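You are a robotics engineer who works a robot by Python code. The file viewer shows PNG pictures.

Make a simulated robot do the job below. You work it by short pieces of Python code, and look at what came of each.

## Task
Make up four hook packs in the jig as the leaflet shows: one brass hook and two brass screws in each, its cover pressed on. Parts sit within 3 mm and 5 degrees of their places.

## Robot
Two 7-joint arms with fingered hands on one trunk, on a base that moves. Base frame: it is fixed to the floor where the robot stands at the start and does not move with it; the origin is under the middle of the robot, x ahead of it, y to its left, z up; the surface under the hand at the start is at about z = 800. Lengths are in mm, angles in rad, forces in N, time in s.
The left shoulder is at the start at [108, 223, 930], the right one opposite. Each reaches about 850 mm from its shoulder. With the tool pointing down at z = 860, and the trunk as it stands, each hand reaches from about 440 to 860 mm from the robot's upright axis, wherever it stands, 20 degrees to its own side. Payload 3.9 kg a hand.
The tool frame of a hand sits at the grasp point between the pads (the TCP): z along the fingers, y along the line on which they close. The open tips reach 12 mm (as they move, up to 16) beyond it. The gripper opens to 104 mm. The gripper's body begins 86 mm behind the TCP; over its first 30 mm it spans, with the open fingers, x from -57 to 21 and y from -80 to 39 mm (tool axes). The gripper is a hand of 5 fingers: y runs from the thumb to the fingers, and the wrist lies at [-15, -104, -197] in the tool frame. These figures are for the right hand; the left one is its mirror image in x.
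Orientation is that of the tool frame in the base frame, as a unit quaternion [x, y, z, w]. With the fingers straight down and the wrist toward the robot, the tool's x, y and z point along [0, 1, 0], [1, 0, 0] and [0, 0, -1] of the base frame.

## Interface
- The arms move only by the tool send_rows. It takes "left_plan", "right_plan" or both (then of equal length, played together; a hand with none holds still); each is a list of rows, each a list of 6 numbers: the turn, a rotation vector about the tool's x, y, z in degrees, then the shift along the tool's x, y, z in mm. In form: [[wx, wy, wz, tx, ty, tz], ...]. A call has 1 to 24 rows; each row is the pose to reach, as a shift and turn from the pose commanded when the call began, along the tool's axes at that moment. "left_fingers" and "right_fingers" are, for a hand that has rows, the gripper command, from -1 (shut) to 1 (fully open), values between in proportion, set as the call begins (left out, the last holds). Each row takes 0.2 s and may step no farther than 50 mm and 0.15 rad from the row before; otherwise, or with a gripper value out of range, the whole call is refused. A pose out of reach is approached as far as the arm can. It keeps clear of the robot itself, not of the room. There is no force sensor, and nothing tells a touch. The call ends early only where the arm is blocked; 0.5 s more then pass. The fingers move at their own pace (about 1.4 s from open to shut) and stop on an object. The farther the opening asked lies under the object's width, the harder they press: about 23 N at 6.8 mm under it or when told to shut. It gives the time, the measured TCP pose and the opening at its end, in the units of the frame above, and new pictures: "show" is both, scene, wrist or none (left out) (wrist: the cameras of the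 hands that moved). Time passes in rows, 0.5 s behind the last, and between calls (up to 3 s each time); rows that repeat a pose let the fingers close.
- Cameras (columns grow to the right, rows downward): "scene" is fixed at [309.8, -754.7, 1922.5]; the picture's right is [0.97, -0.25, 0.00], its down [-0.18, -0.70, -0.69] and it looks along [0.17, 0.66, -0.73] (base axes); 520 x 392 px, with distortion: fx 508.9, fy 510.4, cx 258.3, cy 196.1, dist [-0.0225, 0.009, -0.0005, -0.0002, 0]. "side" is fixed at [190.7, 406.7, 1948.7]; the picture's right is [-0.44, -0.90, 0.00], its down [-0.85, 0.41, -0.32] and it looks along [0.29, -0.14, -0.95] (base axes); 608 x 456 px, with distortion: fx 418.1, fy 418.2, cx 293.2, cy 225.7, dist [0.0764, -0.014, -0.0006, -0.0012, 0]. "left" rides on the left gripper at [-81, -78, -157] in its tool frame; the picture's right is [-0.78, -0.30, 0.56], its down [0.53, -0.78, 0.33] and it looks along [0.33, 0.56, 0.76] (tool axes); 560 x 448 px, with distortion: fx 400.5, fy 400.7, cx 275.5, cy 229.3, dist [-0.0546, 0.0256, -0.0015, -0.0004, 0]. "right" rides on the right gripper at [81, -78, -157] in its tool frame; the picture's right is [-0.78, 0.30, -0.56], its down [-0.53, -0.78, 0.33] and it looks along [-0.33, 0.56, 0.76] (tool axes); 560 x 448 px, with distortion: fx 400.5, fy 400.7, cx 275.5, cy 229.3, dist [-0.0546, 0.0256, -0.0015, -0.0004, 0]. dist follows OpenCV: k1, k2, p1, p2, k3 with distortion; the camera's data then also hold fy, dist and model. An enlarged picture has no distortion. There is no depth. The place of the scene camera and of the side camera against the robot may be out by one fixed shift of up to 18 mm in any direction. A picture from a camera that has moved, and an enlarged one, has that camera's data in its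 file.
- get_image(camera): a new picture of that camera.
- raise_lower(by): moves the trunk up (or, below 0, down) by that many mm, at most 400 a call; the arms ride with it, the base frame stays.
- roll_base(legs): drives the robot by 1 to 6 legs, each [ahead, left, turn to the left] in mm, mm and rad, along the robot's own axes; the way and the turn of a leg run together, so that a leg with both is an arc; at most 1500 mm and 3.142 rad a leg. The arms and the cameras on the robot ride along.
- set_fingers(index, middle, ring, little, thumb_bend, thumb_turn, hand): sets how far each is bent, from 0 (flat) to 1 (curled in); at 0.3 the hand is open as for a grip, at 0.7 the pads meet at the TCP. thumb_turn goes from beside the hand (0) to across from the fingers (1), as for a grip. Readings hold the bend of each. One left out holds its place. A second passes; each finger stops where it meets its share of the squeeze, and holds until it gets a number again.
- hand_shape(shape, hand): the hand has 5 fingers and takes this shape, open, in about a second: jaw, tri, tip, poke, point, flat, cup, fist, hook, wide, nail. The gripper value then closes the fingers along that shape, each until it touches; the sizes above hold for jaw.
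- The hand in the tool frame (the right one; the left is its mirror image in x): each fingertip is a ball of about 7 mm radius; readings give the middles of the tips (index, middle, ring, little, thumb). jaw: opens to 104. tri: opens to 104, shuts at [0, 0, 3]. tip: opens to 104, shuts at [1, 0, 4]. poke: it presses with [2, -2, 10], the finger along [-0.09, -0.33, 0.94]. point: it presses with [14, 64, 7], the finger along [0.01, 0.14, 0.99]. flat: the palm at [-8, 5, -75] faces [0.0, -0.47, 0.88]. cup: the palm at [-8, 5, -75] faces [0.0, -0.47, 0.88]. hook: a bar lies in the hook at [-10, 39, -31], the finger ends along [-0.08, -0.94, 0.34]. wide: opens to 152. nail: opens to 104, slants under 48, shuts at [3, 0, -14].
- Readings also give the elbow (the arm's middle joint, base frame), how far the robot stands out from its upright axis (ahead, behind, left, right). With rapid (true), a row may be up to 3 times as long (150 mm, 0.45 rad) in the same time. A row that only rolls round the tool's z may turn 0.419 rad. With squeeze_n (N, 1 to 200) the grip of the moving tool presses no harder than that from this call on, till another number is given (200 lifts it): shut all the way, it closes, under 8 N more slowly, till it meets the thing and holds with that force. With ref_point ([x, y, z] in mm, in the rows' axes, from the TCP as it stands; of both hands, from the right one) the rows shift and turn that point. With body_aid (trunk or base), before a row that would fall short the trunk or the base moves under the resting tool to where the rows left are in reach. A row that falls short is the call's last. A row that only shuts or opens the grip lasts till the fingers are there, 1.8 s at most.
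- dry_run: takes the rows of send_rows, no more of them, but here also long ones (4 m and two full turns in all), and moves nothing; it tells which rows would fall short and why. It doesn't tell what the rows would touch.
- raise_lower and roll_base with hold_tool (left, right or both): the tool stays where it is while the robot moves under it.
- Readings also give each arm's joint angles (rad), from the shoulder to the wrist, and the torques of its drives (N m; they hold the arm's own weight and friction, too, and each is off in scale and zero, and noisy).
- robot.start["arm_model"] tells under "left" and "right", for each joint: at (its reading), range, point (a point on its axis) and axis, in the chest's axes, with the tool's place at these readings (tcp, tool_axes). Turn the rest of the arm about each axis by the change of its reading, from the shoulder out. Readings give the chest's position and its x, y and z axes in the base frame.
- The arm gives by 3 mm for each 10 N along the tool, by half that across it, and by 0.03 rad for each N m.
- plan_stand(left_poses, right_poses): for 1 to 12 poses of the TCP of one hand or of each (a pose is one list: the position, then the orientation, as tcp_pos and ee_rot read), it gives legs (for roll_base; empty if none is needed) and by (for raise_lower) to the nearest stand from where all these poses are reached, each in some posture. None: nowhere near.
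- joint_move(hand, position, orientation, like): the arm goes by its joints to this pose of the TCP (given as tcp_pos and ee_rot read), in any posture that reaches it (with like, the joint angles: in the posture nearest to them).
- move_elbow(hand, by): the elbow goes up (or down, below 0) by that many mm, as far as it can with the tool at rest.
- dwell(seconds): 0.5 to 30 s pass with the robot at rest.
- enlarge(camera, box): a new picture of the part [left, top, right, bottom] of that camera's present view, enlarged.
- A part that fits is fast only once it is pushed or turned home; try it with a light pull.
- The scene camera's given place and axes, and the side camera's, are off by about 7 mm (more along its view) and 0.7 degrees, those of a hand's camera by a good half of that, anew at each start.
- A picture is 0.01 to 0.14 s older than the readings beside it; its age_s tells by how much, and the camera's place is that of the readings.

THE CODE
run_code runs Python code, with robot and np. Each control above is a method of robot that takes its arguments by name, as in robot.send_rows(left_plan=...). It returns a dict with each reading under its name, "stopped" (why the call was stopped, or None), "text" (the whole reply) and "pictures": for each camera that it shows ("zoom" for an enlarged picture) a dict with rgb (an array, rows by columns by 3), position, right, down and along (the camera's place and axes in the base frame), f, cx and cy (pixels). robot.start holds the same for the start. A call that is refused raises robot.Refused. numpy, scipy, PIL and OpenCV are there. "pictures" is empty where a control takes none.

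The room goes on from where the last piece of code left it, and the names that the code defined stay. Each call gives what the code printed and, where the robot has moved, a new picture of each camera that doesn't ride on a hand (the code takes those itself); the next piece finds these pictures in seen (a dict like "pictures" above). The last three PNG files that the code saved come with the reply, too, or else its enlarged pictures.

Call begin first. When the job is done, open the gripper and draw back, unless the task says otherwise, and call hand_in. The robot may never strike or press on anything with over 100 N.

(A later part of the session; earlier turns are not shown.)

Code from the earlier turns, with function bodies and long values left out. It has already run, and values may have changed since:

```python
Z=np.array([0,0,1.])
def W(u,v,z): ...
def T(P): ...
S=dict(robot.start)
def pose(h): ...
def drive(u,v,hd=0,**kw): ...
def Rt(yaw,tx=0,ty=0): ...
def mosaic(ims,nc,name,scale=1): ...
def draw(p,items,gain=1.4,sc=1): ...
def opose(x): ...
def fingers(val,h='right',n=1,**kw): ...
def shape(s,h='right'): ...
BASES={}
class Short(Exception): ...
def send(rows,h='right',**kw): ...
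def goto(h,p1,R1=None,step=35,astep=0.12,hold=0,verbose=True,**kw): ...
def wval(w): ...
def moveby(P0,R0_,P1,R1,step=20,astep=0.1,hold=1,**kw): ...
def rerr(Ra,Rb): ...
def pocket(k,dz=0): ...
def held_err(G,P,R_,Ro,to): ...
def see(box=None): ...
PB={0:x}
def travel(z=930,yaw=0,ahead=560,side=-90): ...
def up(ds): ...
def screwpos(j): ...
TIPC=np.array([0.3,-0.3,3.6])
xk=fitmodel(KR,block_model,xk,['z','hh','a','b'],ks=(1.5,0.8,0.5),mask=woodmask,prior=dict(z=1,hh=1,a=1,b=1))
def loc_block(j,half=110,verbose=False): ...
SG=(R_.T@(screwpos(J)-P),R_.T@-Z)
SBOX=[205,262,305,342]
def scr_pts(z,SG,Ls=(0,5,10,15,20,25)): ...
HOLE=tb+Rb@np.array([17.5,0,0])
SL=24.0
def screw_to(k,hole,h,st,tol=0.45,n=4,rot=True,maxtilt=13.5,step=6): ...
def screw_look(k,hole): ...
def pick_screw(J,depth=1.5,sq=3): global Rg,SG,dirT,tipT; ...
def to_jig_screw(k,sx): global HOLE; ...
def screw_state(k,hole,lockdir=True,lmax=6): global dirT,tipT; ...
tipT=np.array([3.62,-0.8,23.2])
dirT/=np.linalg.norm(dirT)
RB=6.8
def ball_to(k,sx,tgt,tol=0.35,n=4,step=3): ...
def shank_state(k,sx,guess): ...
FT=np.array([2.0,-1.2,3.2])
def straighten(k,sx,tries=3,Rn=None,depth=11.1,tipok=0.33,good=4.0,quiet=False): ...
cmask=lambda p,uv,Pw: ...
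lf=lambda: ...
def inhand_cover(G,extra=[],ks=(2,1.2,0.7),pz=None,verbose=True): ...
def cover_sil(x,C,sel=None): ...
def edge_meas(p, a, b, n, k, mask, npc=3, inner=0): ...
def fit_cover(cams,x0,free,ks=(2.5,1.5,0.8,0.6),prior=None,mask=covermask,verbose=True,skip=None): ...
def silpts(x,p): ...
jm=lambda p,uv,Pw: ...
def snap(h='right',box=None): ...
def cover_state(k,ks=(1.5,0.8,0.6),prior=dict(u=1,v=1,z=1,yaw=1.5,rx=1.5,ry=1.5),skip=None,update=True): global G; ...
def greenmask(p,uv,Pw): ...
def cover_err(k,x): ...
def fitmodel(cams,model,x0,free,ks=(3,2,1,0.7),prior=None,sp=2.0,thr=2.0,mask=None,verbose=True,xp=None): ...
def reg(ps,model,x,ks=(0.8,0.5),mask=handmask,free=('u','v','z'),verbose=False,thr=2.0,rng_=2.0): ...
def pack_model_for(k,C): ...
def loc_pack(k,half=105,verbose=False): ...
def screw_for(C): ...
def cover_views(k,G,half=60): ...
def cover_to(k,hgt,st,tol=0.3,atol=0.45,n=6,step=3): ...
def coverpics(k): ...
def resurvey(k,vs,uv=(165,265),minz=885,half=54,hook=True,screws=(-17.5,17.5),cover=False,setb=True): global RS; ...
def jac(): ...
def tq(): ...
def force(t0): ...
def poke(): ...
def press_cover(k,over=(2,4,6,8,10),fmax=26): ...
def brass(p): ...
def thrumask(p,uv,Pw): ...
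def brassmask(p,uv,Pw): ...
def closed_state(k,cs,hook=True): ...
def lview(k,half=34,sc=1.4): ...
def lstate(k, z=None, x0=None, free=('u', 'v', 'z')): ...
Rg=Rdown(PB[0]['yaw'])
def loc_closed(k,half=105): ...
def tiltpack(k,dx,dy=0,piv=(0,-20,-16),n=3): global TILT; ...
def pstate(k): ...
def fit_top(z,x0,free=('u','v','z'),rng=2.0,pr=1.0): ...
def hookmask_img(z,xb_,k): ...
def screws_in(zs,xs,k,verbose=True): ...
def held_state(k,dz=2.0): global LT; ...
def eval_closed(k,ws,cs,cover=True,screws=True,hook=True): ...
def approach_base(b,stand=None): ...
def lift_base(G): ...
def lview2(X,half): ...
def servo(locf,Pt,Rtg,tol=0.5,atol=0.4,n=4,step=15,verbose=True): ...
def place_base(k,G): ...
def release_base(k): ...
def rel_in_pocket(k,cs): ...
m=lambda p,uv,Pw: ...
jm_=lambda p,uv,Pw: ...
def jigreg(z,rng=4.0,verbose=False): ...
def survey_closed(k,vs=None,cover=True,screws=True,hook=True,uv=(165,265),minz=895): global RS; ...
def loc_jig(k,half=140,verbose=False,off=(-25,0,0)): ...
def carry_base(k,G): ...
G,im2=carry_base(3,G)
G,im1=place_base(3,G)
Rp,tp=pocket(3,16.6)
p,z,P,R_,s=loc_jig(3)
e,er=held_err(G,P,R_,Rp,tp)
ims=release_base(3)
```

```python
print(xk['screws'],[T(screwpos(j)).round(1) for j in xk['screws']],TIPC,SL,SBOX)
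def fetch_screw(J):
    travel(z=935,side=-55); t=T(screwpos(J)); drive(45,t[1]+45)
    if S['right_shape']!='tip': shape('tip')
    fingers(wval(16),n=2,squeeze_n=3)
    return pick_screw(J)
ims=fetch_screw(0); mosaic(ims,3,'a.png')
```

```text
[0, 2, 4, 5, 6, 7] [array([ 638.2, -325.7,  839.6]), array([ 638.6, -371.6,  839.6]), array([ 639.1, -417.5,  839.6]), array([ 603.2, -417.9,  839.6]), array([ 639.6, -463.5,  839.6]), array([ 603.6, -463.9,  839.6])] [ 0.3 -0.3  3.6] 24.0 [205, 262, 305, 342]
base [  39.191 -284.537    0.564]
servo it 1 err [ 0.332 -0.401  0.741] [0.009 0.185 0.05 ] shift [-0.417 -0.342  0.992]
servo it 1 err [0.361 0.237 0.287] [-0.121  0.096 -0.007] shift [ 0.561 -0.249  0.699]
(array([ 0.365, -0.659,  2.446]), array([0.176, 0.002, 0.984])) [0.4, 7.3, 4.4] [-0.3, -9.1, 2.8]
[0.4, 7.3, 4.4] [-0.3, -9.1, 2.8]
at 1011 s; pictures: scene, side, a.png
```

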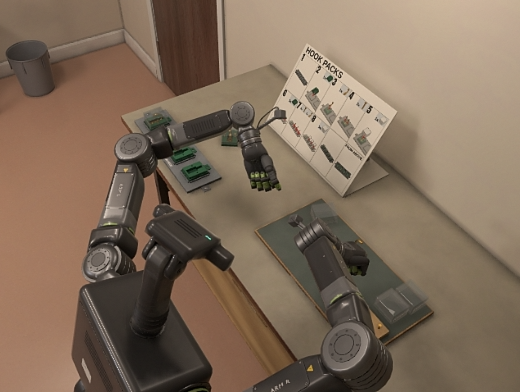

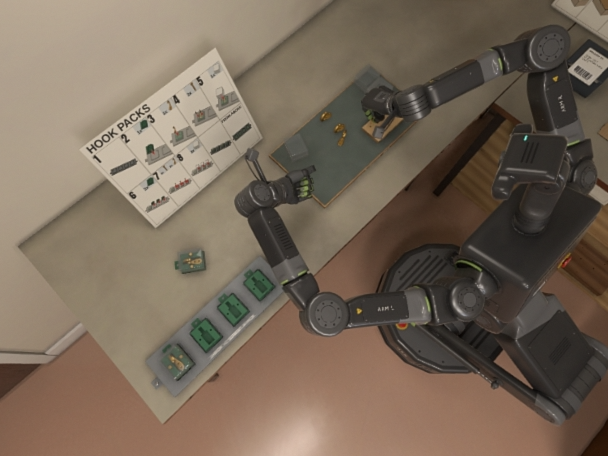

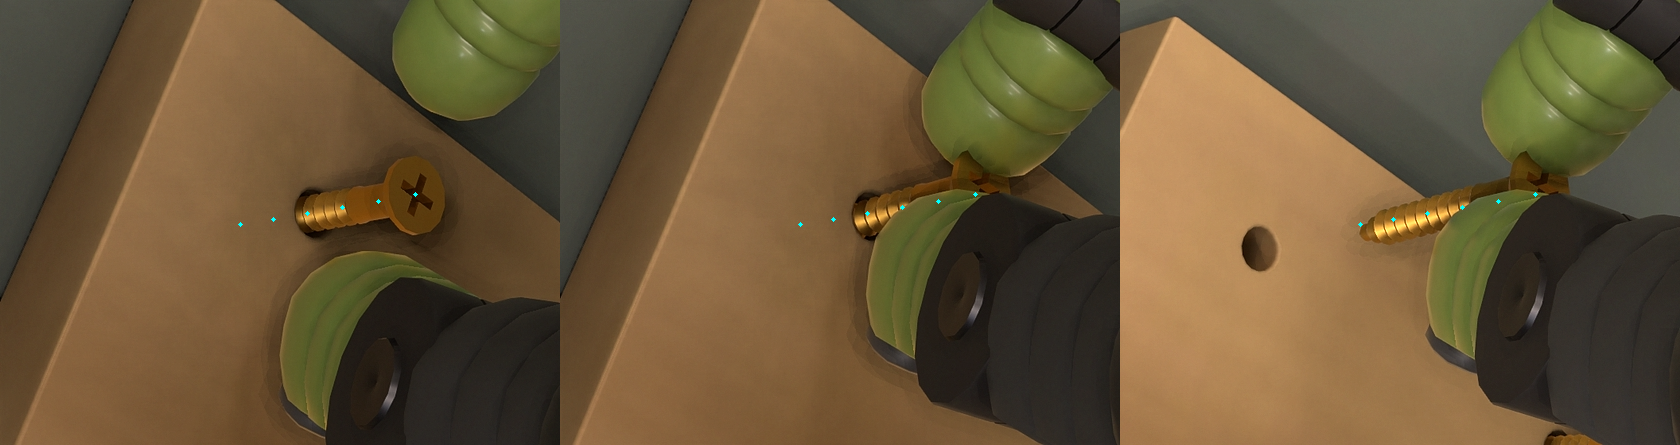

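```python
K,SX=1,17.5
st=to_jig_screw(K,SX)
ds=[]
for i in range(3):
    st=screw_state(K,HOLE,False,14); ds.append(dirT.copy())
mosaic(st[4],2,'a.png')
```

```text
base [-34.183 491.204   0.507]
tip-hole [ 0.791 -0.326 29.839] lean [0.294 0.073] med 0.06 tipT [ 4.051 -0.718 27.163] head [-0.166 -0.759  3.537]
tip-hole [ 0.781 -0.307 29.835] lean [0.294 0.073] med 0.06 tipT [ 4.072 -0.726 27.163] head [-0.145 -0.767  3.537]
tip-hole [ 0.599 -0.462 29.941] lean [-3.212 -0.28 ] med 0.09 tipT [ 3.901 -0.91  27.087] head [-0.176  0.519  3.479]
tip-hole [ 0.611 -0.452 29.947] lean [-3.005 -0.339] med 0.10 tipT [ 3.915 -0.901 27.067] head [-0.139  0.441  3.45 ]
tip-hole [ 0.596 -0.456 29.941] lean [-3.232 -0.223] med 0.09 tipT [ 3.912 -0.92  27.072] head [-0.189  0.518  3.468]
at 1018 s; pictures: scene, side, a.png
```

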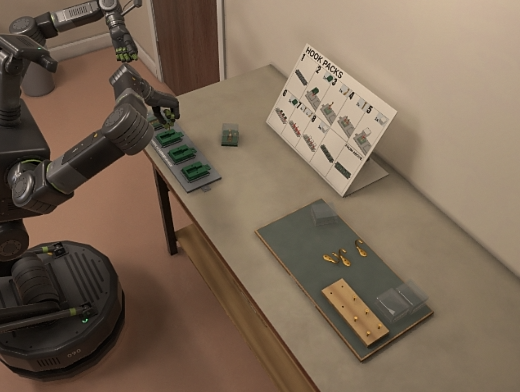

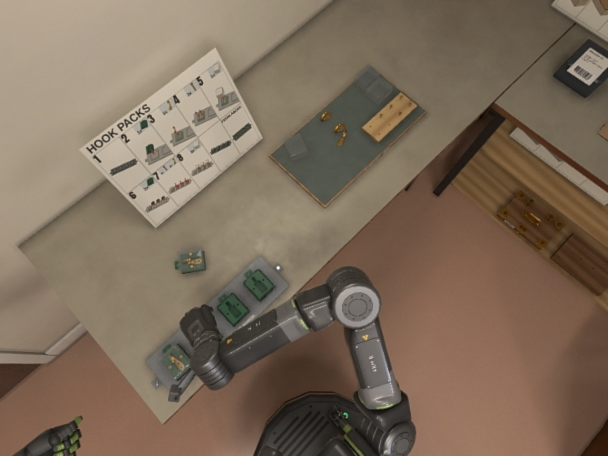

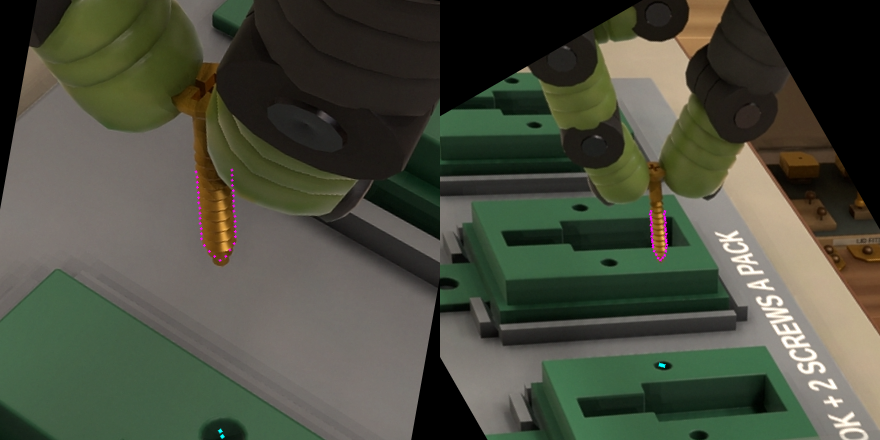

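```python
st=screw_to(K,HOLE,14,st,rot=True,n=1)
st=screw_state(K,HOLE,False,14); st=screw_state(K,HOLE,False,14)
st=screw_to(K,HOLE,2.2,st,rot=np.linalg.norm(T(st[3])[:2])>0.02,tol=0.35,n=5,step=4)
mosaic(st[4],2,'a.png')
```

```text
tip-hole [-0.371 -0.286 13.152] lean [-0.036  0.192] med 0.06 tipT [ 4.003 -0.971 27.211] head [-0.098  0.466  3.608]
tip-hole [-0.419 -0.291 13.386] lean [-0.711  0.62 ] med 0.09 tipT [ 3.964 -1.012 26.964] head [-0.314  0.705  3.411]
tip-hole [-0.431 -0.294 13.372] lean [-0.884  0.687] med 0.09 tipT [ 3.959 -1.025 26.979] head [-0.346  0.764  3.436]
tip-hole [0.282 0.253 1.974] lean [-1.024  0.673] med 0.05 tipT [ 4.081 -1.1   27.116] head [-0.225  0.689  3.573]
at 1021 s; pictures: scene, side, a.png
```

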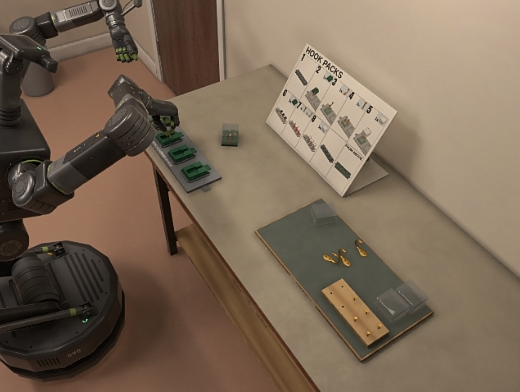

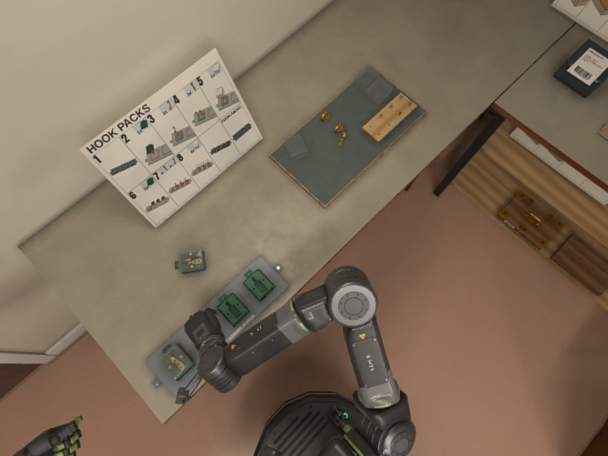

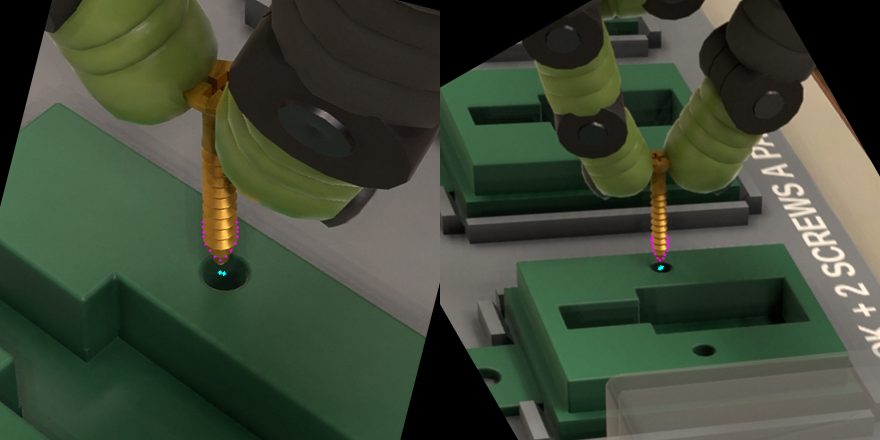

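```python
def insert_to(h,P,R_,tip,step=1.5,gain=0.6):
    e=T(tip-HOLE); d=W(-e[0]*gain*(abs(e[0])>0.2),-e[1]*gain*(abs(e[1])>0.2),h-e[2]); moveby(P,R_,P+d,R_,step=step,hold=2)
    return screw_look(K,HOLE)
P,R_,t=st[:3]
P,R_,t,i1=insert_to(-4,P,R_,t,gain=0)
mosaic(i1,2,'a.png')
```

```text
expected tip-hole [ 0.202  0.206 -3.821] [0.4, 7.3, 4.4] [-0.3, -9.1, 2.8]
at 1022 s; pictures: scene, side, a.png
```

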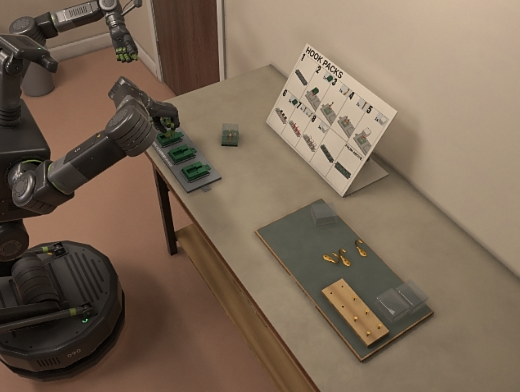

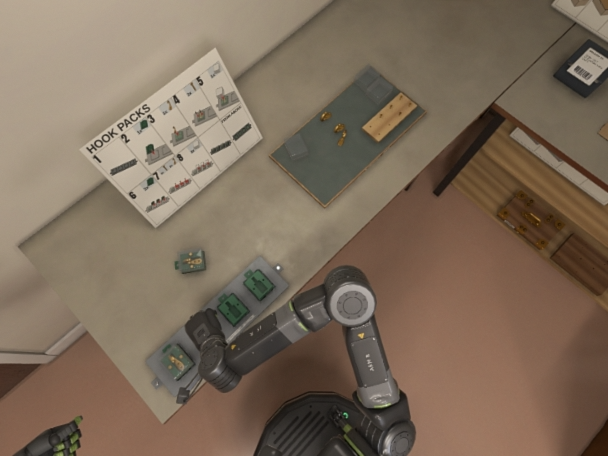

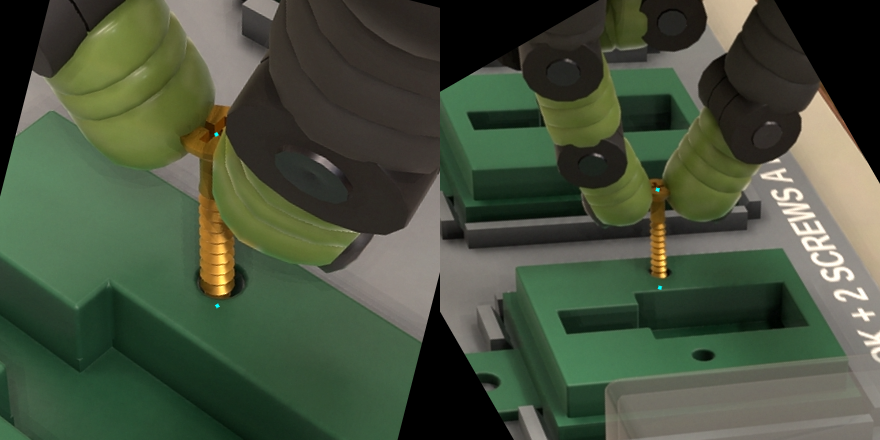

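```python
P,R_,t,i1=insert_to(-9,P,R_,t,step=1.5)
P,R_,t,i1=insert_to(-11.6,P,R_,t,step=0.7)
fingers(wval(14),n=3); send([[0]*6]*5)
up((2,5,10,16,16)); send([[0]*6]*5)
P,R_,h,n,c,im=shank_state(K,SX,np.zeros(2)); print('tip',h-np.radians(n)*24)
mosaic(i1+im,2,'a.png')
```

```text
expected tip-hole [ 0.222  0.17  -8.662] [0.4, 7.3, 4.4] [-0.3, -9.1, 2.8]
expected tip-hole [ -0.55    0.494 -12.157] [0.4, 7.3, 4.4] [-0.3, -9.1, 2.8]
head [-0.652  0.304] rim [-0.319  0.393] lean [-1.591 -0.427] ball [-2.292 -1.98  27.466] bottom 20.67
tip [0.014 0.483]
at 1030 s; pictures: scene, side, a.png
```

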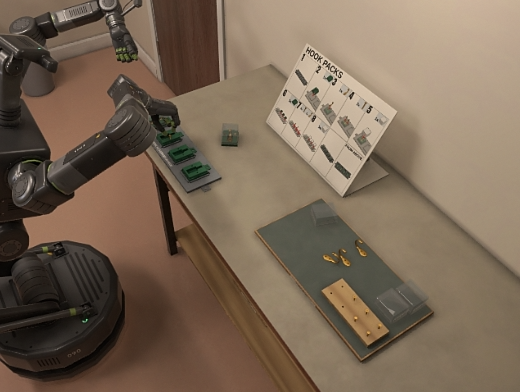

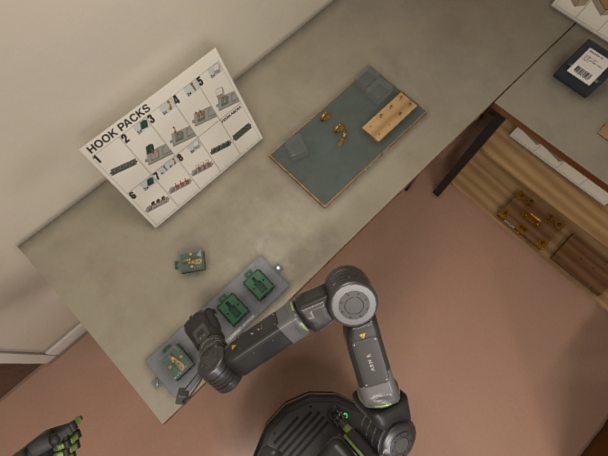

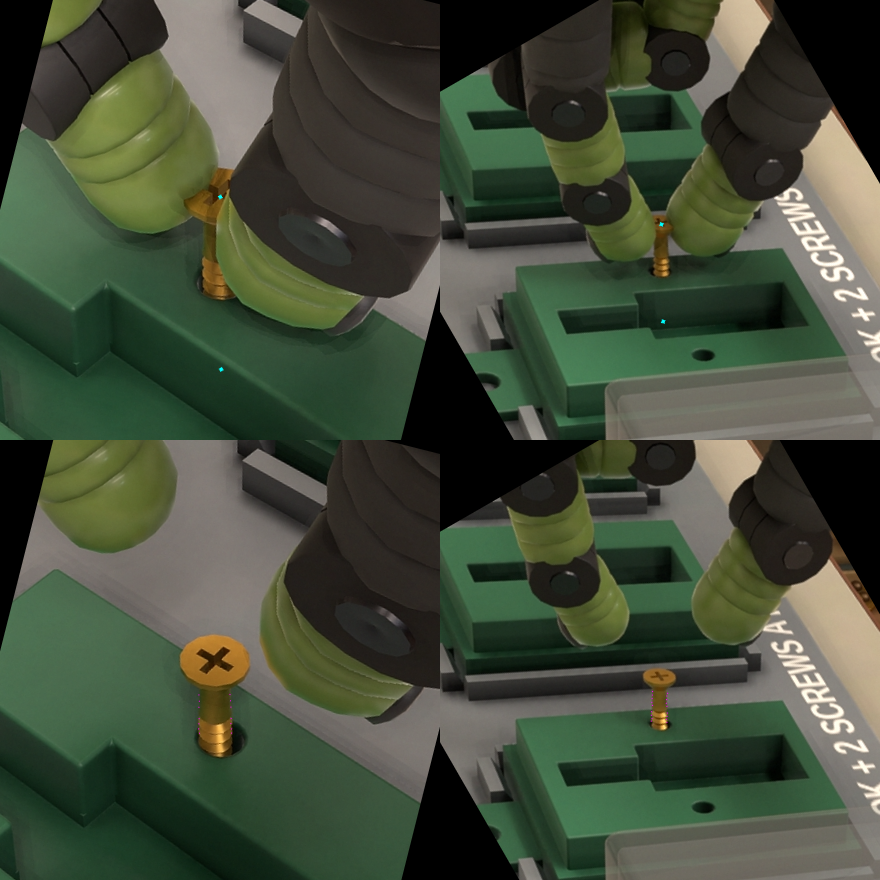

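```python
def screw_hover(J,k,sx):
    global K,SX
    K,SX=k,sx; im0=fetch_screw(J)
    w=S['right_fingertips'][0][1]-S['right_fingertips'][4][1]
    st=to_jig_screw(K,SX)
    for i in range(2): st=screw_state(K,HOLE,False,14)
    return st,im0
st,im0=screw_hover(2,1,-17.5); mosaic([im0[2]]+st[4],3,'a.png')
```

```text
base [  44.525 -328.959    0.22 ]
servo it 1 err [-0.075  0.281 -0.241] [0.047 0.124 0.195] shift [0.332 0.078 1.114]
servo it 1 err [ 0.098  0.092 -0.508] [0.031 0.051 0.135] shift [0.225 0.471 0.114]
(array([ 0.362, -0.397,  1.639]), array([0.173, 0.001, 0.985])) [1.3, 7.0, 3.5] [-0.7, -8.3, 2.9]
[1.3, 7.0, 3.5] [1.1, -7.7, 3.9]
base [-42.374 495.443   0.507]
tip-hole [ 0.48  -0.348 35.291] lean [ 0.187 -0.084] med 0.06 tipT [ 4.581 -0.102 21.531] head [ 0.427 -0.123 -2.107]
tip-hole [ 0.48  -0.35  35.272] lean [ 0.187 -0.084] med 0.06 tipT [ 4.588 -0.1   21.538] head [ 0.434 -0.122 -2.1  ]
tip-hole [ 0.253 -0.356 35.087] lean [-3.235  0.401] med 0.06 tipT [ 4.609 -0.324 21.738] head [ 0.252  1.087 -1.821]
tip-hole [ 0.226 -0.328 35.187] lean [-3.489  0.564] med 0.07 tipT [ 4.623 -0.354 21.625] head [ 0.2    1.163 -1.915]
at 1052 s; pictures: scene, side, a.png
```

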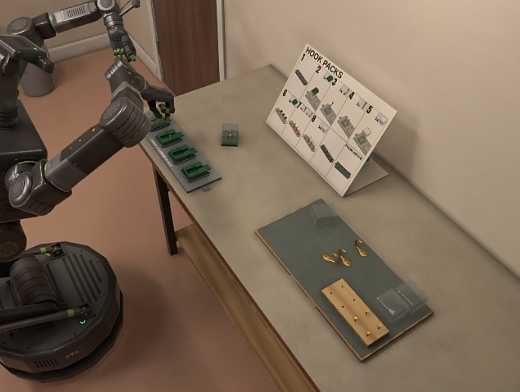

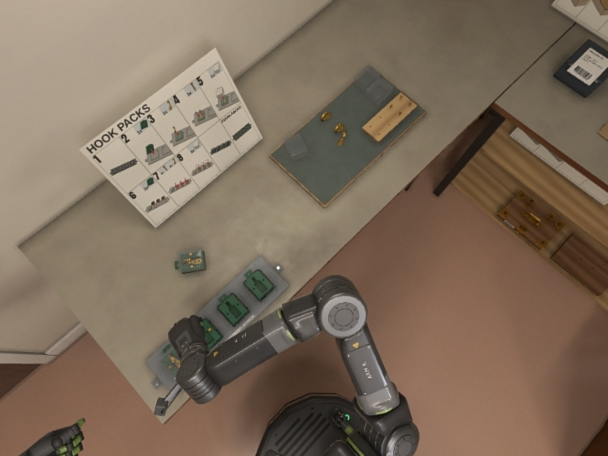

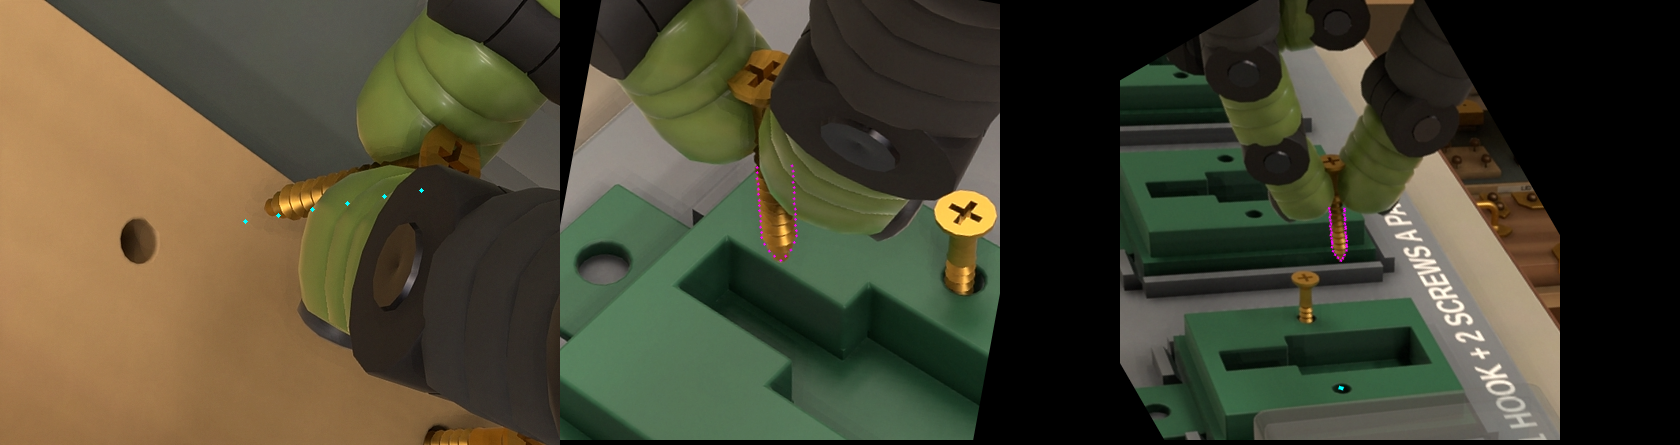

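```python
def screw_align(st):
    st=screw_to(K,HOLE,15,st,rot=True,n=1)
    st=screw_state(K,HOLE,False,14); st=screw_state(K,HOLE,False,14)
    if np.degrees(np.linalg.norm(T(st[3])[:2]))>5: raise Short('lean changed')
    st=screw_to(K,HOLE,2.2,st,rot=np.linalg.norm(T(st[3])[:2])>0.02,tol=0.35,n=6,step=4)
    e=T(st[2]-HOLE)
    if abs(e[:2]).max()>0.55: raise Short('not over hole %s'%e)
    return st
st=screw_align(st); P,R_,t=st[:3]
P,R_,t,i1=insert_to(-4,P,R_,t,gain=0)
mosaic(st[4]+i1,4,'a.png')
```

```text
tip-hole [-0.323  0.476 14.729] lean [0.074 0.127] med 0.04 tipT [ 4.791 -1.031 21.48 ] head [ 0.369  0.485 -2.06 ]
tip-hole [-0.405  0.455 14.808] lean [-2.193  1.39 ] med 0.06 tipT [ 4.75  -1.107 21.408] head [-0.186  1.35  -1.95 ]
tip-hole [-0.463  0.57  14.915] lean [-2.507  2.033] med 0.06 tipT [ 4.847 -1.158 21.27 ] head [-0.35   1.428 -2.018]
tip-hole [ 1.513 -0.039  2.121] lean [-0.064  0.228] med 0.03 tipT [ 4.844 -0.323 21.399] head [-0.354  2.263 -1.888]
tip-hole [ 0.15  -0.391  1.837] lean [-0.013  0.211] med 0.02 tipT [ 4.896 -0.337 21.311] head [-0.301  2.249 -1.976]
tip-hole [-0.249  0.272  2.864] lean [-0.014  0.214] med 0.03 tipT [ 4.967 -0.369 21.252] head [-0.231  2.217 -2.035]
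expected tip-hole [ 0.106  0.384 -4.453] [0.3, 7.7, 4.0] [-0.4, -6.7, 2.8]
at 1057 s; pictures: scene, side, a.png
```

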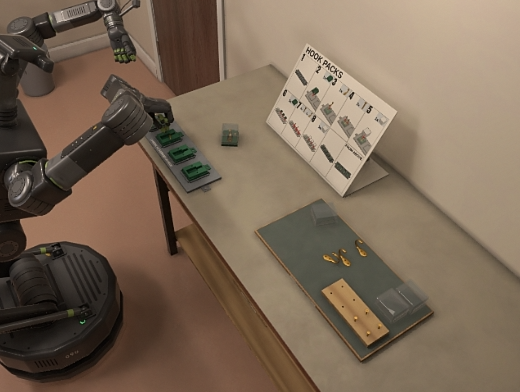

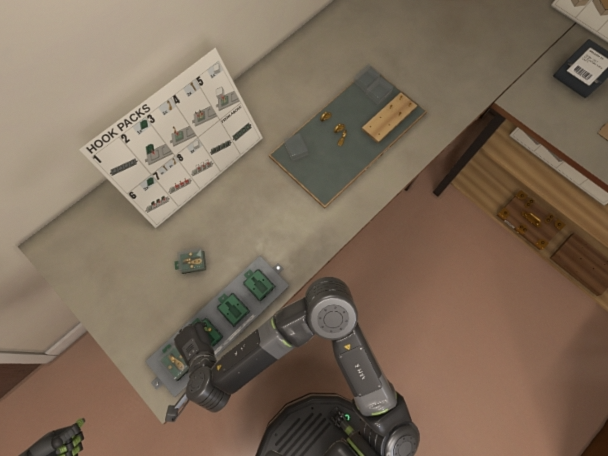

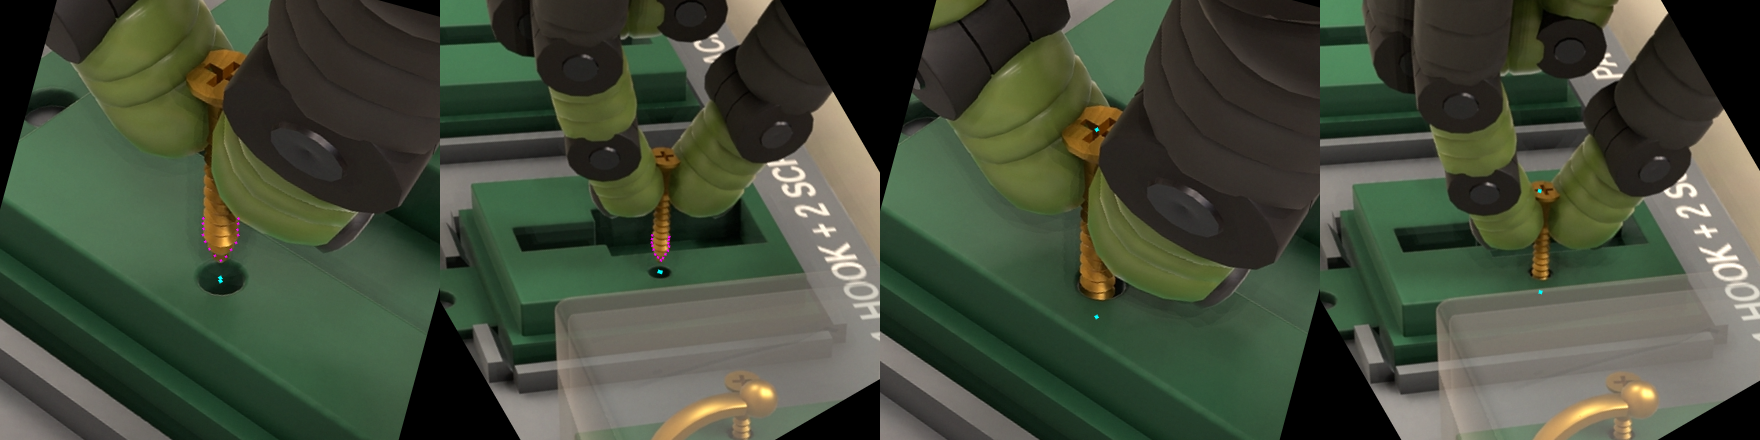

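```python
def screw_finish(P,R_,t):
    low=min((R_@(np.array(S['right_fingertips'][i])-tipT))[2] for i in(0,4))-7.0   # fingertip bottom above the point
    h=max(-11.7,-(low-0.9)); print('insert to',round(h,1))
    P,R_,t,i1=insert_to(h+2.2,P,R_,t,step=1.5)
    P,R_,t,i1=insert_to(h,P,R_,t,step=0.7)
    fingers(wval(14),n=3); send([[0]*6]*5)
    up((2,5,10,16,20,20)); send([[0]*6]*8)
    P,R_,h,n,c,im=shank_state(K,SX,np.zeros(2)); print('LEAN %.1f'%np.linalg.norm(n),'tip',h-np.radians(n)*24)
    return n,i1+im
n,ims=screw_finish(P,R_,t); mosaic(ims,4,'a.png')
```

```text
insert to -10.5
expected tip-hole [ 0.105  0.316 -8.016] [0.3, 7.7, 4.0] [-0.4, -6.7, 2.8]
expected tip-hole [-0.738  0.537 -8.589] [1.5, 8.3, 4.3] [-0.4, -6.7, 2.8]
head [-1.777  2.021] rim [-0.429  0.587] lean [-6.436  6.844] ball [-0.538 -2.959 27.309] bottom 20.51
LEAN 9.4 tip [ 0.919 -0.846]
at 1066 s; pictures: scene, side, a.png
```

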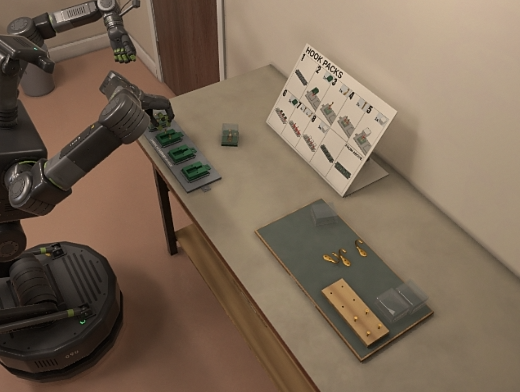

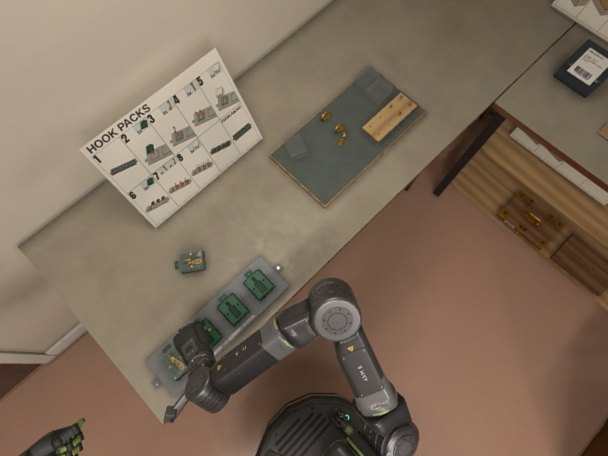

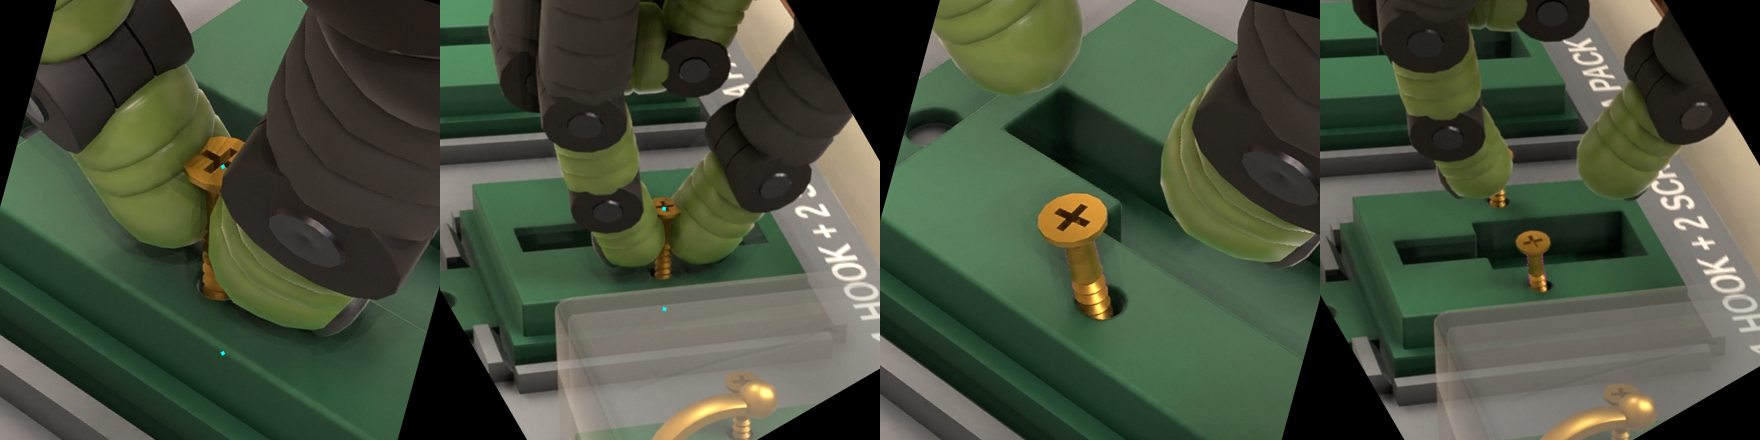

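```python
n,ims=straighten(K,SX,tries=2); print(S['right_fingertips'][0]); mosaic(ims[0]+ims[-1],4,'a.png')
```

```text
head [-1.878  2.022] rim [-0.329  0.614] lean [-7.398  6.726] ball [ 1.581 -0.18  34.006] bottom 27.21
ball [-2.288  1.467 23.507] bottom 16.71
ball [-1.385  1.477 20.233] bottom 13.43
head [-1.886  1.981] rim [-0.394  0.574] lean [-7.125  6.721] ball [-1.124  1.479 18.76 ] bottom 11.96
head [-1.943  1.991] rim [-0.39   0.578] lean [-7.416  6.746] ball [-1.357  1.879 17.606] bottom 10.81
head [-1.875 -0.051] rim [-0.365 -0.308] lean [-7.213  1.228] ball [-1.039  0.947 17.586] bottom 10.79
head [-0.81  -0.901] rim [-0.08  -0.595] lean [-3.489 -1.459] ball [ 0.058  0.155 17.788] bottom 10.99
head [0.667 0.404] rim [0.619 0.04 ] lean [0.232 1.739] ball [ 1.42  -0.198 18.21 ] bottom 11.41
head [ 0.807 -0.577] rim [ 0.759 -0.448] lean [ 0.23  -0.616] ball [ 1.754 -1.079 18.243] bottom 11.44
head [ 0.848 -0.539] rim [ 0.72  -0.469] lean [ 0.612 -0.334] ball [ 1.719 -1.095 18.205] bottom 11.40
head [ 1.433 -0.788] rim [ 0.802 -0.527] lean [ 3.013 -1.249] ball [ 2.375 -1.234 17.397] bottom 10.60
head [ 1.405 -0.781] rim [ 0.755 -0.589] lean [ 3.104 -0.916] ball [ 2.43  -2.252 18.442] bottom 11.64
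head [ 0.856 -0.633] rim [ 0.496 -0.53 ] lean [ 1.719 -0.492] ball [ 1.824 -2.153 17.741] bottom 10.94
head [ 0.555 -0.581] rim [ 0.502 -0.523] lean [ 0.252 -0.276] ball [ 1.725 -2.138 17.671] bottom 10.87
head [ 0.915 -1.176] rim [ 0.613 -0.591] lean [ 1.444 -2.793] ball [ 1.957 -3.127 17.924] bottom 11.12
head [ 0.078 -1.335] rim [ 0.116 -0.651] lean [-0.186 -3.266] ball [ 1.956 -3.156 18.041] bottom 11.24
-- lifted
head [ 1.824 -1.467] rim [ 0.902 -0.545] lean [ 4.401 -4.402] ball [ 2.754 -2.441 32.294] bottom 25.49
ball [ 1.193 -2.117 23.056] bottom 16.26
ball [ 0.934 -1.654 20.24 ] bottom 13.44
head [ 1.711 -1.417] rim [ 0.831 -0.596] lean [ 4.203 -3.919] ball [ 1.232 -2.204 18.981] bottom 12.18
head [ 1.87  -1.459] rim [ 0.81  -0.597] lean [ 5.065 -4.118] ball [ 1.22  -2.239 18.215] bottom 11.42
head [ 1.87  -1.484] rim [ 0.844 -0.58 ] lean [ 4.897 -4.317] ball [ 1.144 -2.278 18.191] bottom 11.39
head [ 1.861 -1.266] rim [ 0.798 -0.556] lean [ 5.075 -3.39 ] ball [ 1.118 -1.918 17.653] bottom 10.85
head [ 1.428 -1.426] rim [ 0.549 -0.631] lean [ 4.198 -3.795] ball [ 0.535 -2.276 17.721] bottom 10.92
head [-0.135 -0.829] rim [-0.031 -0.608] lean [-0.493 -1.057] ball [-0.898 -1.674 17.458] bottom 10.66
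head [-0.556 -0.943] rim [-0.181 -0.679] lean [-1.791 -1.262] ball [-1.37  -2.    17.493] bottom 10.69
head [-0.648 -1.007] rim [-0.178 -0.684] lean [-2.246 -1.54 ] ball [-1.44  -2.046 17.549] bottom 10.75
head [ 0.436 -1.27 ] rim [ 0.47  -0.637] lean [-0.162 -3.019] ball [ 0.156 -2.286 17.817] bottom 11.02
head [ 1.005 -1.355] rim [ 0.724 -0.631] lean [ 1.339 -3.457] ball [ 0.944 -2.451 17.849] bottom 11.05
head [ 1.004 -1.028] rim [ 0.725 -0.468] lean [ 1.332 -2.676] ball [ 0.871 -1.986 17.784] bottom 10.98
head [1.294 0.476] rim [0.752 0.378] lean [2.587 0.467] ball [ 0.81  -2.043 17.862] bottom 11.06
head [ 0.543 -0.005] rim [0.351 0.208] lean [ 0.913 -1.015] ball [ 0.783 -1.64  17.875] bottom 11.07
head [0.541 1.053] rim [0.198 0.625] lean [1.638 2.045] ball [ 0.668 -1.36  17.898] bottom 11.10
-- lifted
head [1.574 2.017] rim [0.822 0.679] lean [3.59  6.388] ball [ 1.053 -0.372 32.683] bottom 25.88
RESULT lean 7.3 tip [ 0.07  -0.658]
[2.6, 1.0, 3.4]
at 1111 s; pictures: scene, side, a.png
```

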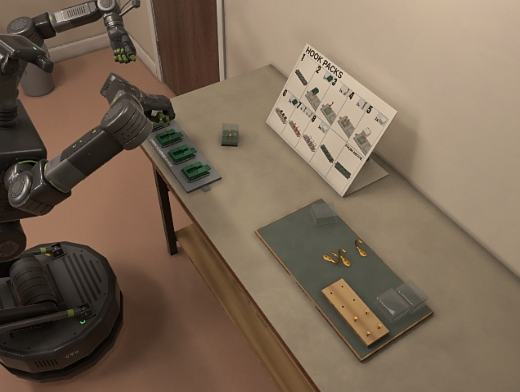

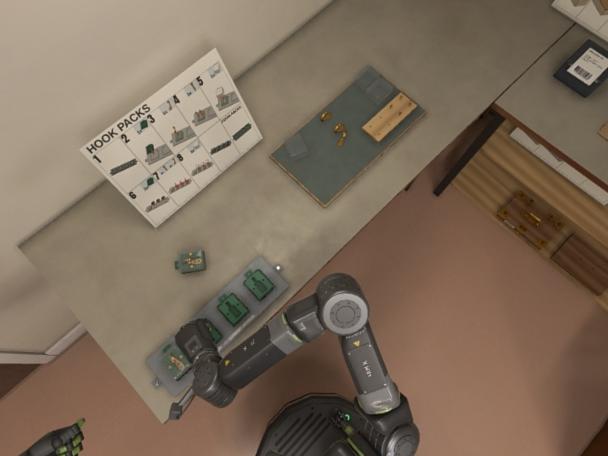

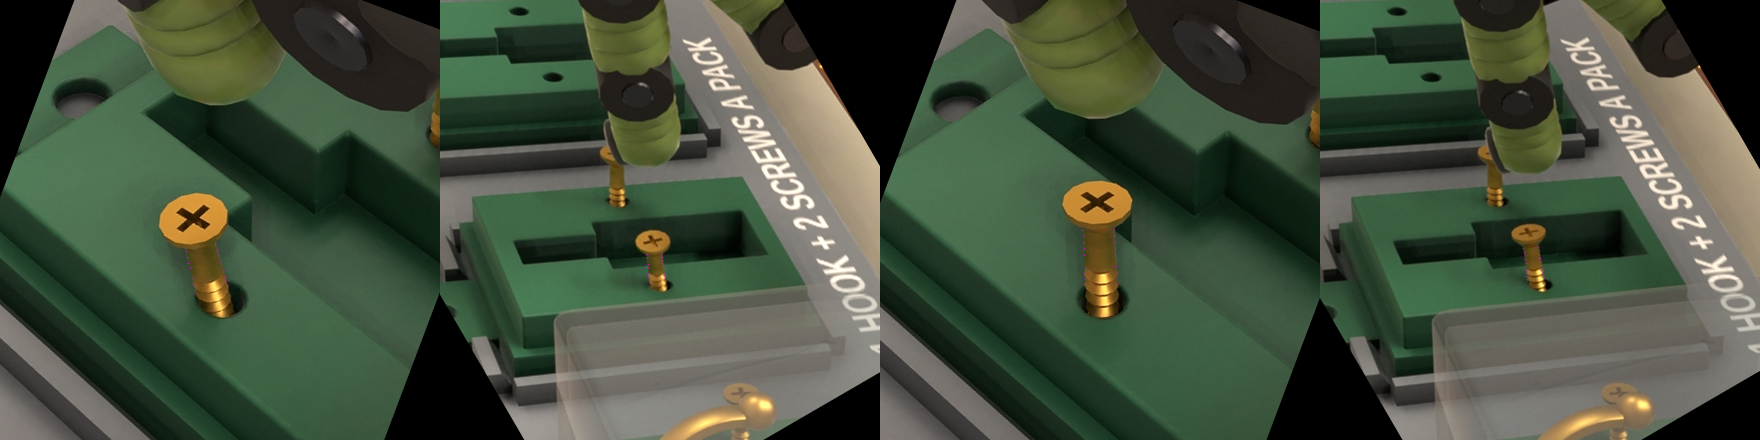

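```python
def stand_up(k,sx,tries=3,Rn=None,depth=11.2,good=1.3,verbose=False):
    import io,contextlib
    Rb,tb=opose(PB[k]); X=tb+Rb@[sx,0,0]; ims=[]
    if Rn is None: Rn=Rt(PB[k]['yaw'],-8,-8 if sx<0 else 0)
    def ss(g):
        with contextlib.redirect_stdout(io.StringIO()): o=shank_state(k,sx,g)
        if verbose: print('   h',o[2].round(2),'n',o[3].round(1),'ball',(o[4]-[0,0,RB]).round(2))
        return o
    P,R_=pose('right')
    if S['right_shape']!='poke' and P[2]<X[2]+55: up((4,10,20,30,45))
    poke(); P,R_=pose('right')
    if np.linalg.norm((P+R_@FT-X)[:2])>6 or np.linalg.norm(rerr(R_,Rn))>3 or P[2]>X[2]+45:
        if P[2]<X[2]+42: up((4,10,20))
        goto('right',X+Z*50-Rn@FT,Rn,hold=1,verbose=False); goto('right',X+Z*34-Rn@FT,Rn,hold=1,verbose=False)
    P,R_,h,n,c,im=ss(np.zeros(2)); ims.append(im); print('start lean',n.round(1),'head',h.round(2))
    for tr in range(tries):
        if np.linalg.norm(n)<=2.0: break
        aim=h+np.array([0,-0.3])
        with contextlib.redirect_stdout(io.StringIO()): ball_to(k,sx,np.r_[aim,12+RB+4],tol=0.8,n=2,step=5); P,R_,c,_,_=ball_to(k,sx,np.r_[aim,12+RB+1],tol=0.6,n=2)
        for it in range(5):
            if c[2]-RB<depth+0.25: break
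            moveby(P,R_,P-Z*min(1.2,c[2]-RB-depth+0.1),R_,step=0.5,hold=2); P,R_,h,n,c,im=ss(h)
        tot=0
        for it in range(16):
            if np.linalg.norm(n)<good or tot>9: break
            e=-np.radians(n)*24; d=e*0.5; nd=np.linalg.norm(d); d=d*np.clip(nd,0.2,1.0)/max(nd,1e-6); tot+=np.linalg.norm(d); dz=np.clip(depth-(c[2]-RB),-0.5,0.5); dz=dz*0.6 if abs(dz)>0.3 else 0
            moveby(P,R_,P+Rb@np.r_[d,dz],R_,step=0.3,hold=2); P,R_,h,n,c,im=ss(h)
        print(' try',tr,'steps',it,'lean at lift',n.round(1),'head',h.round(2)); ims.append(im)
        up((0.5,1,2,3.5,6,10,15,15)); send([[0]*6]*12); P,R_,h,n,c,im=ss(h); ims.append(im); print('  after',n.round(1),'head',h.round(2))
    print('RESULT lean %.1f'%np.linalg.norm(n),'head',h)
    return n,ims
n,ims=stand_up(K,SX,tries=2,verbose=True); mosaic(ims[0]+ims[-1],4,'a.png')
```

```text
h [1.57 2.  ] n [3.6 6.3] ball [ 1.03 -0.39 25.79]
start lean [3.6 6.3] head [1.57 2.  ]
   h [1.53 2.01] n [3.9 6.5] ball [ 1.12  1.7  11.99]
   h [1.61 2.07] n [4.1 7. ] ball [ 1.99  1.03 10.86]
   h [1.6  2.03] n [4.7 6.8] ball [ 1.39  0.62 11.84]
   h [2.03 1.61] n [6.3 5.8] ball [ 0.76 -0.45 10.95]
   h [0.9  0.64] n [3.3 3. ] ball [-0.36 -1.38 11.09]
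   h [-0.13 -0.86] n [-2.7 -0.9] ball [-1.04 -1.89 11.19]
   h [0.43 0.85] n [-0.7  2.1] ball [-1.05 -1.9  11.27]
   h [-0.18 -1.15] n [-2.9 -2.3] ball [-1.01 -1.9  11.17]
   h [1.52 1.65] n [3.9 4.9] ball [ 0.31 -1.14 11.41]
   h [ 0.46 -0.19] n [0.8 0.7] ball [-0.44 -1.71 11.46]
 try 0 steps 8 lean at lift [0.8 0.7] head [ 0.46 -0.19]
   h [ 1.4  -0.72] n [ 2.7 -0.9] ball [-0.3 -2.1 25.9]
  after [ 2.7 -0.9] head [ 1.4  -0.72]
   h [ 1.42 -0.75] n [ 2.9 -0.8] ball [ 0.6  -1.04 12.79]
   h [ 0.84 -0.84] n [ 1.7 -0.9] ball [ 0.69 -1.64 11.14]
   h [ 0.75 -0.51] n [ 1.5 -0.2] ball [ 0.6  -1.26 11.17]
   h [0.66 1.25] n [1.6 3.1] ball [ 0.16 -1.38 10.9 ]
   h [-0.59 -0.84] n [-1.8 -1. ] ball [-0.57 -1.86 11.  ]
   h [ 0.35 -0.85] n [ 0.2 -0.9] ball [ 0.36 -1.87 10.9 ]
 try 1 steps 4 lean at lift [ 0.2 -0.9] head [ 0.35 -0.85]
   h [-0.25 -0.66] n [-0.9 -0.5] ball [ 0.1  -1.1  24.88]
  after [-0.9 -0.5] head [-0.25 -0.66]
RESULT lean 1.0 head [-0.247 -0.658]
at 1145 s; pictures: scene, side, a.png
```

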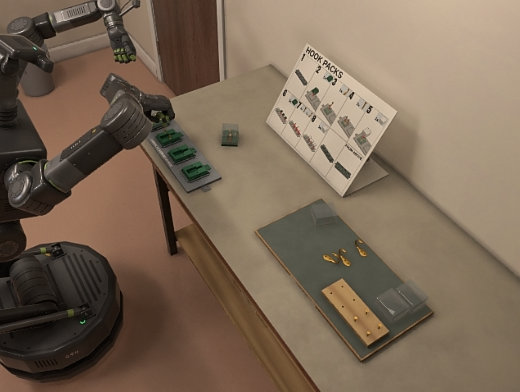

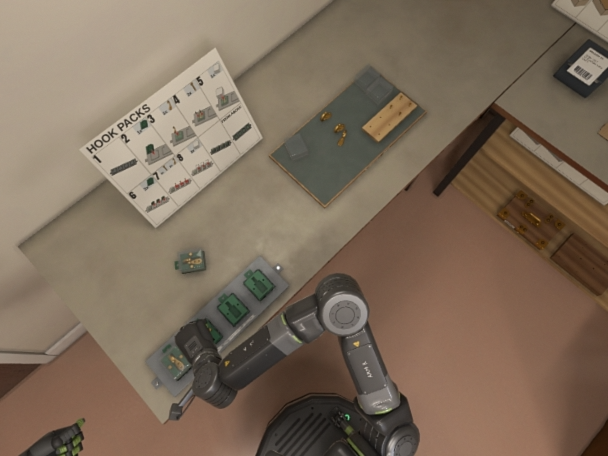

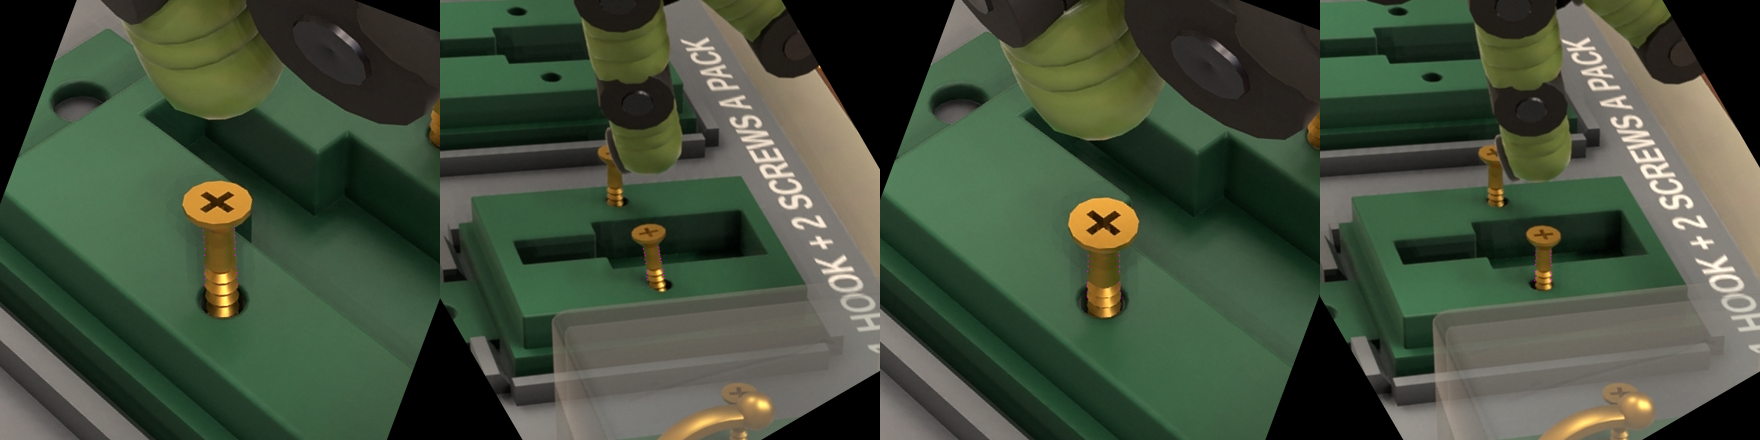

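```python
def pick_screw(J,depth=1.15,sq=3):
    global SG,tipT,dirT,Rg
    X=screwpos(J); t=T(X); Rg=Rt(0.6,0,-10)
    goto('right',X+Z*30-Rg@TIPC,Rg,hold=1,verbose=False)
    lf=lambda: loc_block(J); Pg=X-Z*depth-Rg@(TIPC+[0.2,0,0])
    servo(lf,Pg+Z*9,Rg,n=2,tol=0.7)
    for rep in range(4):
        p,z,P,R_,s=servo(lf,Pg,Rg,step=5,n=3,tol=0.45 if rep==0 else 0.22); SG=(R_.T@(X-P),R_.T@-Z)
        if abs(3.6-SG[0][2]-depth)<0.33 and abs(SG[0][0]-0.5)<0.5 and abs(SG[0][1]+0.3)<0.8: break
    z1=see(SBOX); a=[draw(z1,[scr_pts(z1,SG)])]
    fingers(-1,n=1,squeeze_n=sq); send([[0]*6]*5); print(SG,S['right_fingertips'][0],S['right_fingertips'][4])
    z1=see(SBOX); a.append(draw(z1,[scr_pts(z1,SG)]))
    up((2,4,7,10,14,20,28,28)); z1=see(SBOX); a.append(draw(z1,[scr_pts(z1,SG)])); print(S['right_fingertips'][0],S['right_fingertips'][4])
    tipT=SG[0]+SG[1]*(SL-1)+np.array([0,-0.5,0]); dirT=SG[1].copy(); xk['screws']=[j for j in xk['screws'] if j!=J]
    return a
up((10,25,40)); ims=fetch_screw(4); mosaic(ims,3,'a.png')
```

```text
base [  42.461 -386.119   -0.296]
servo it 1 err [ 0.296 -0.011  0.497] [-0.109  0.005 -0.048] shift [ 0.44  -0.617  0.371]
servo it 1 err [ 0.304 -0.087  0.421] [-0.157  0.032 -0.084] shift [-0.716 -0.177  0.211]
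servo it 3 err [-0.16  -0.233  0.073] [-0.148  0.044 -0.065] shift [-0.708 -0.183  0.179]
(array([ 0.547, -0.136,  2.498]), array([0.176, 0.001, 0.984])) [2.1, 7.5, 5.1] [0.4, -10.1, 3.3]
[2.1, 7.5, 5.1] [0.4, -10.1, 3.3]
at 1166 s; pictures: scene, side, a.png
```

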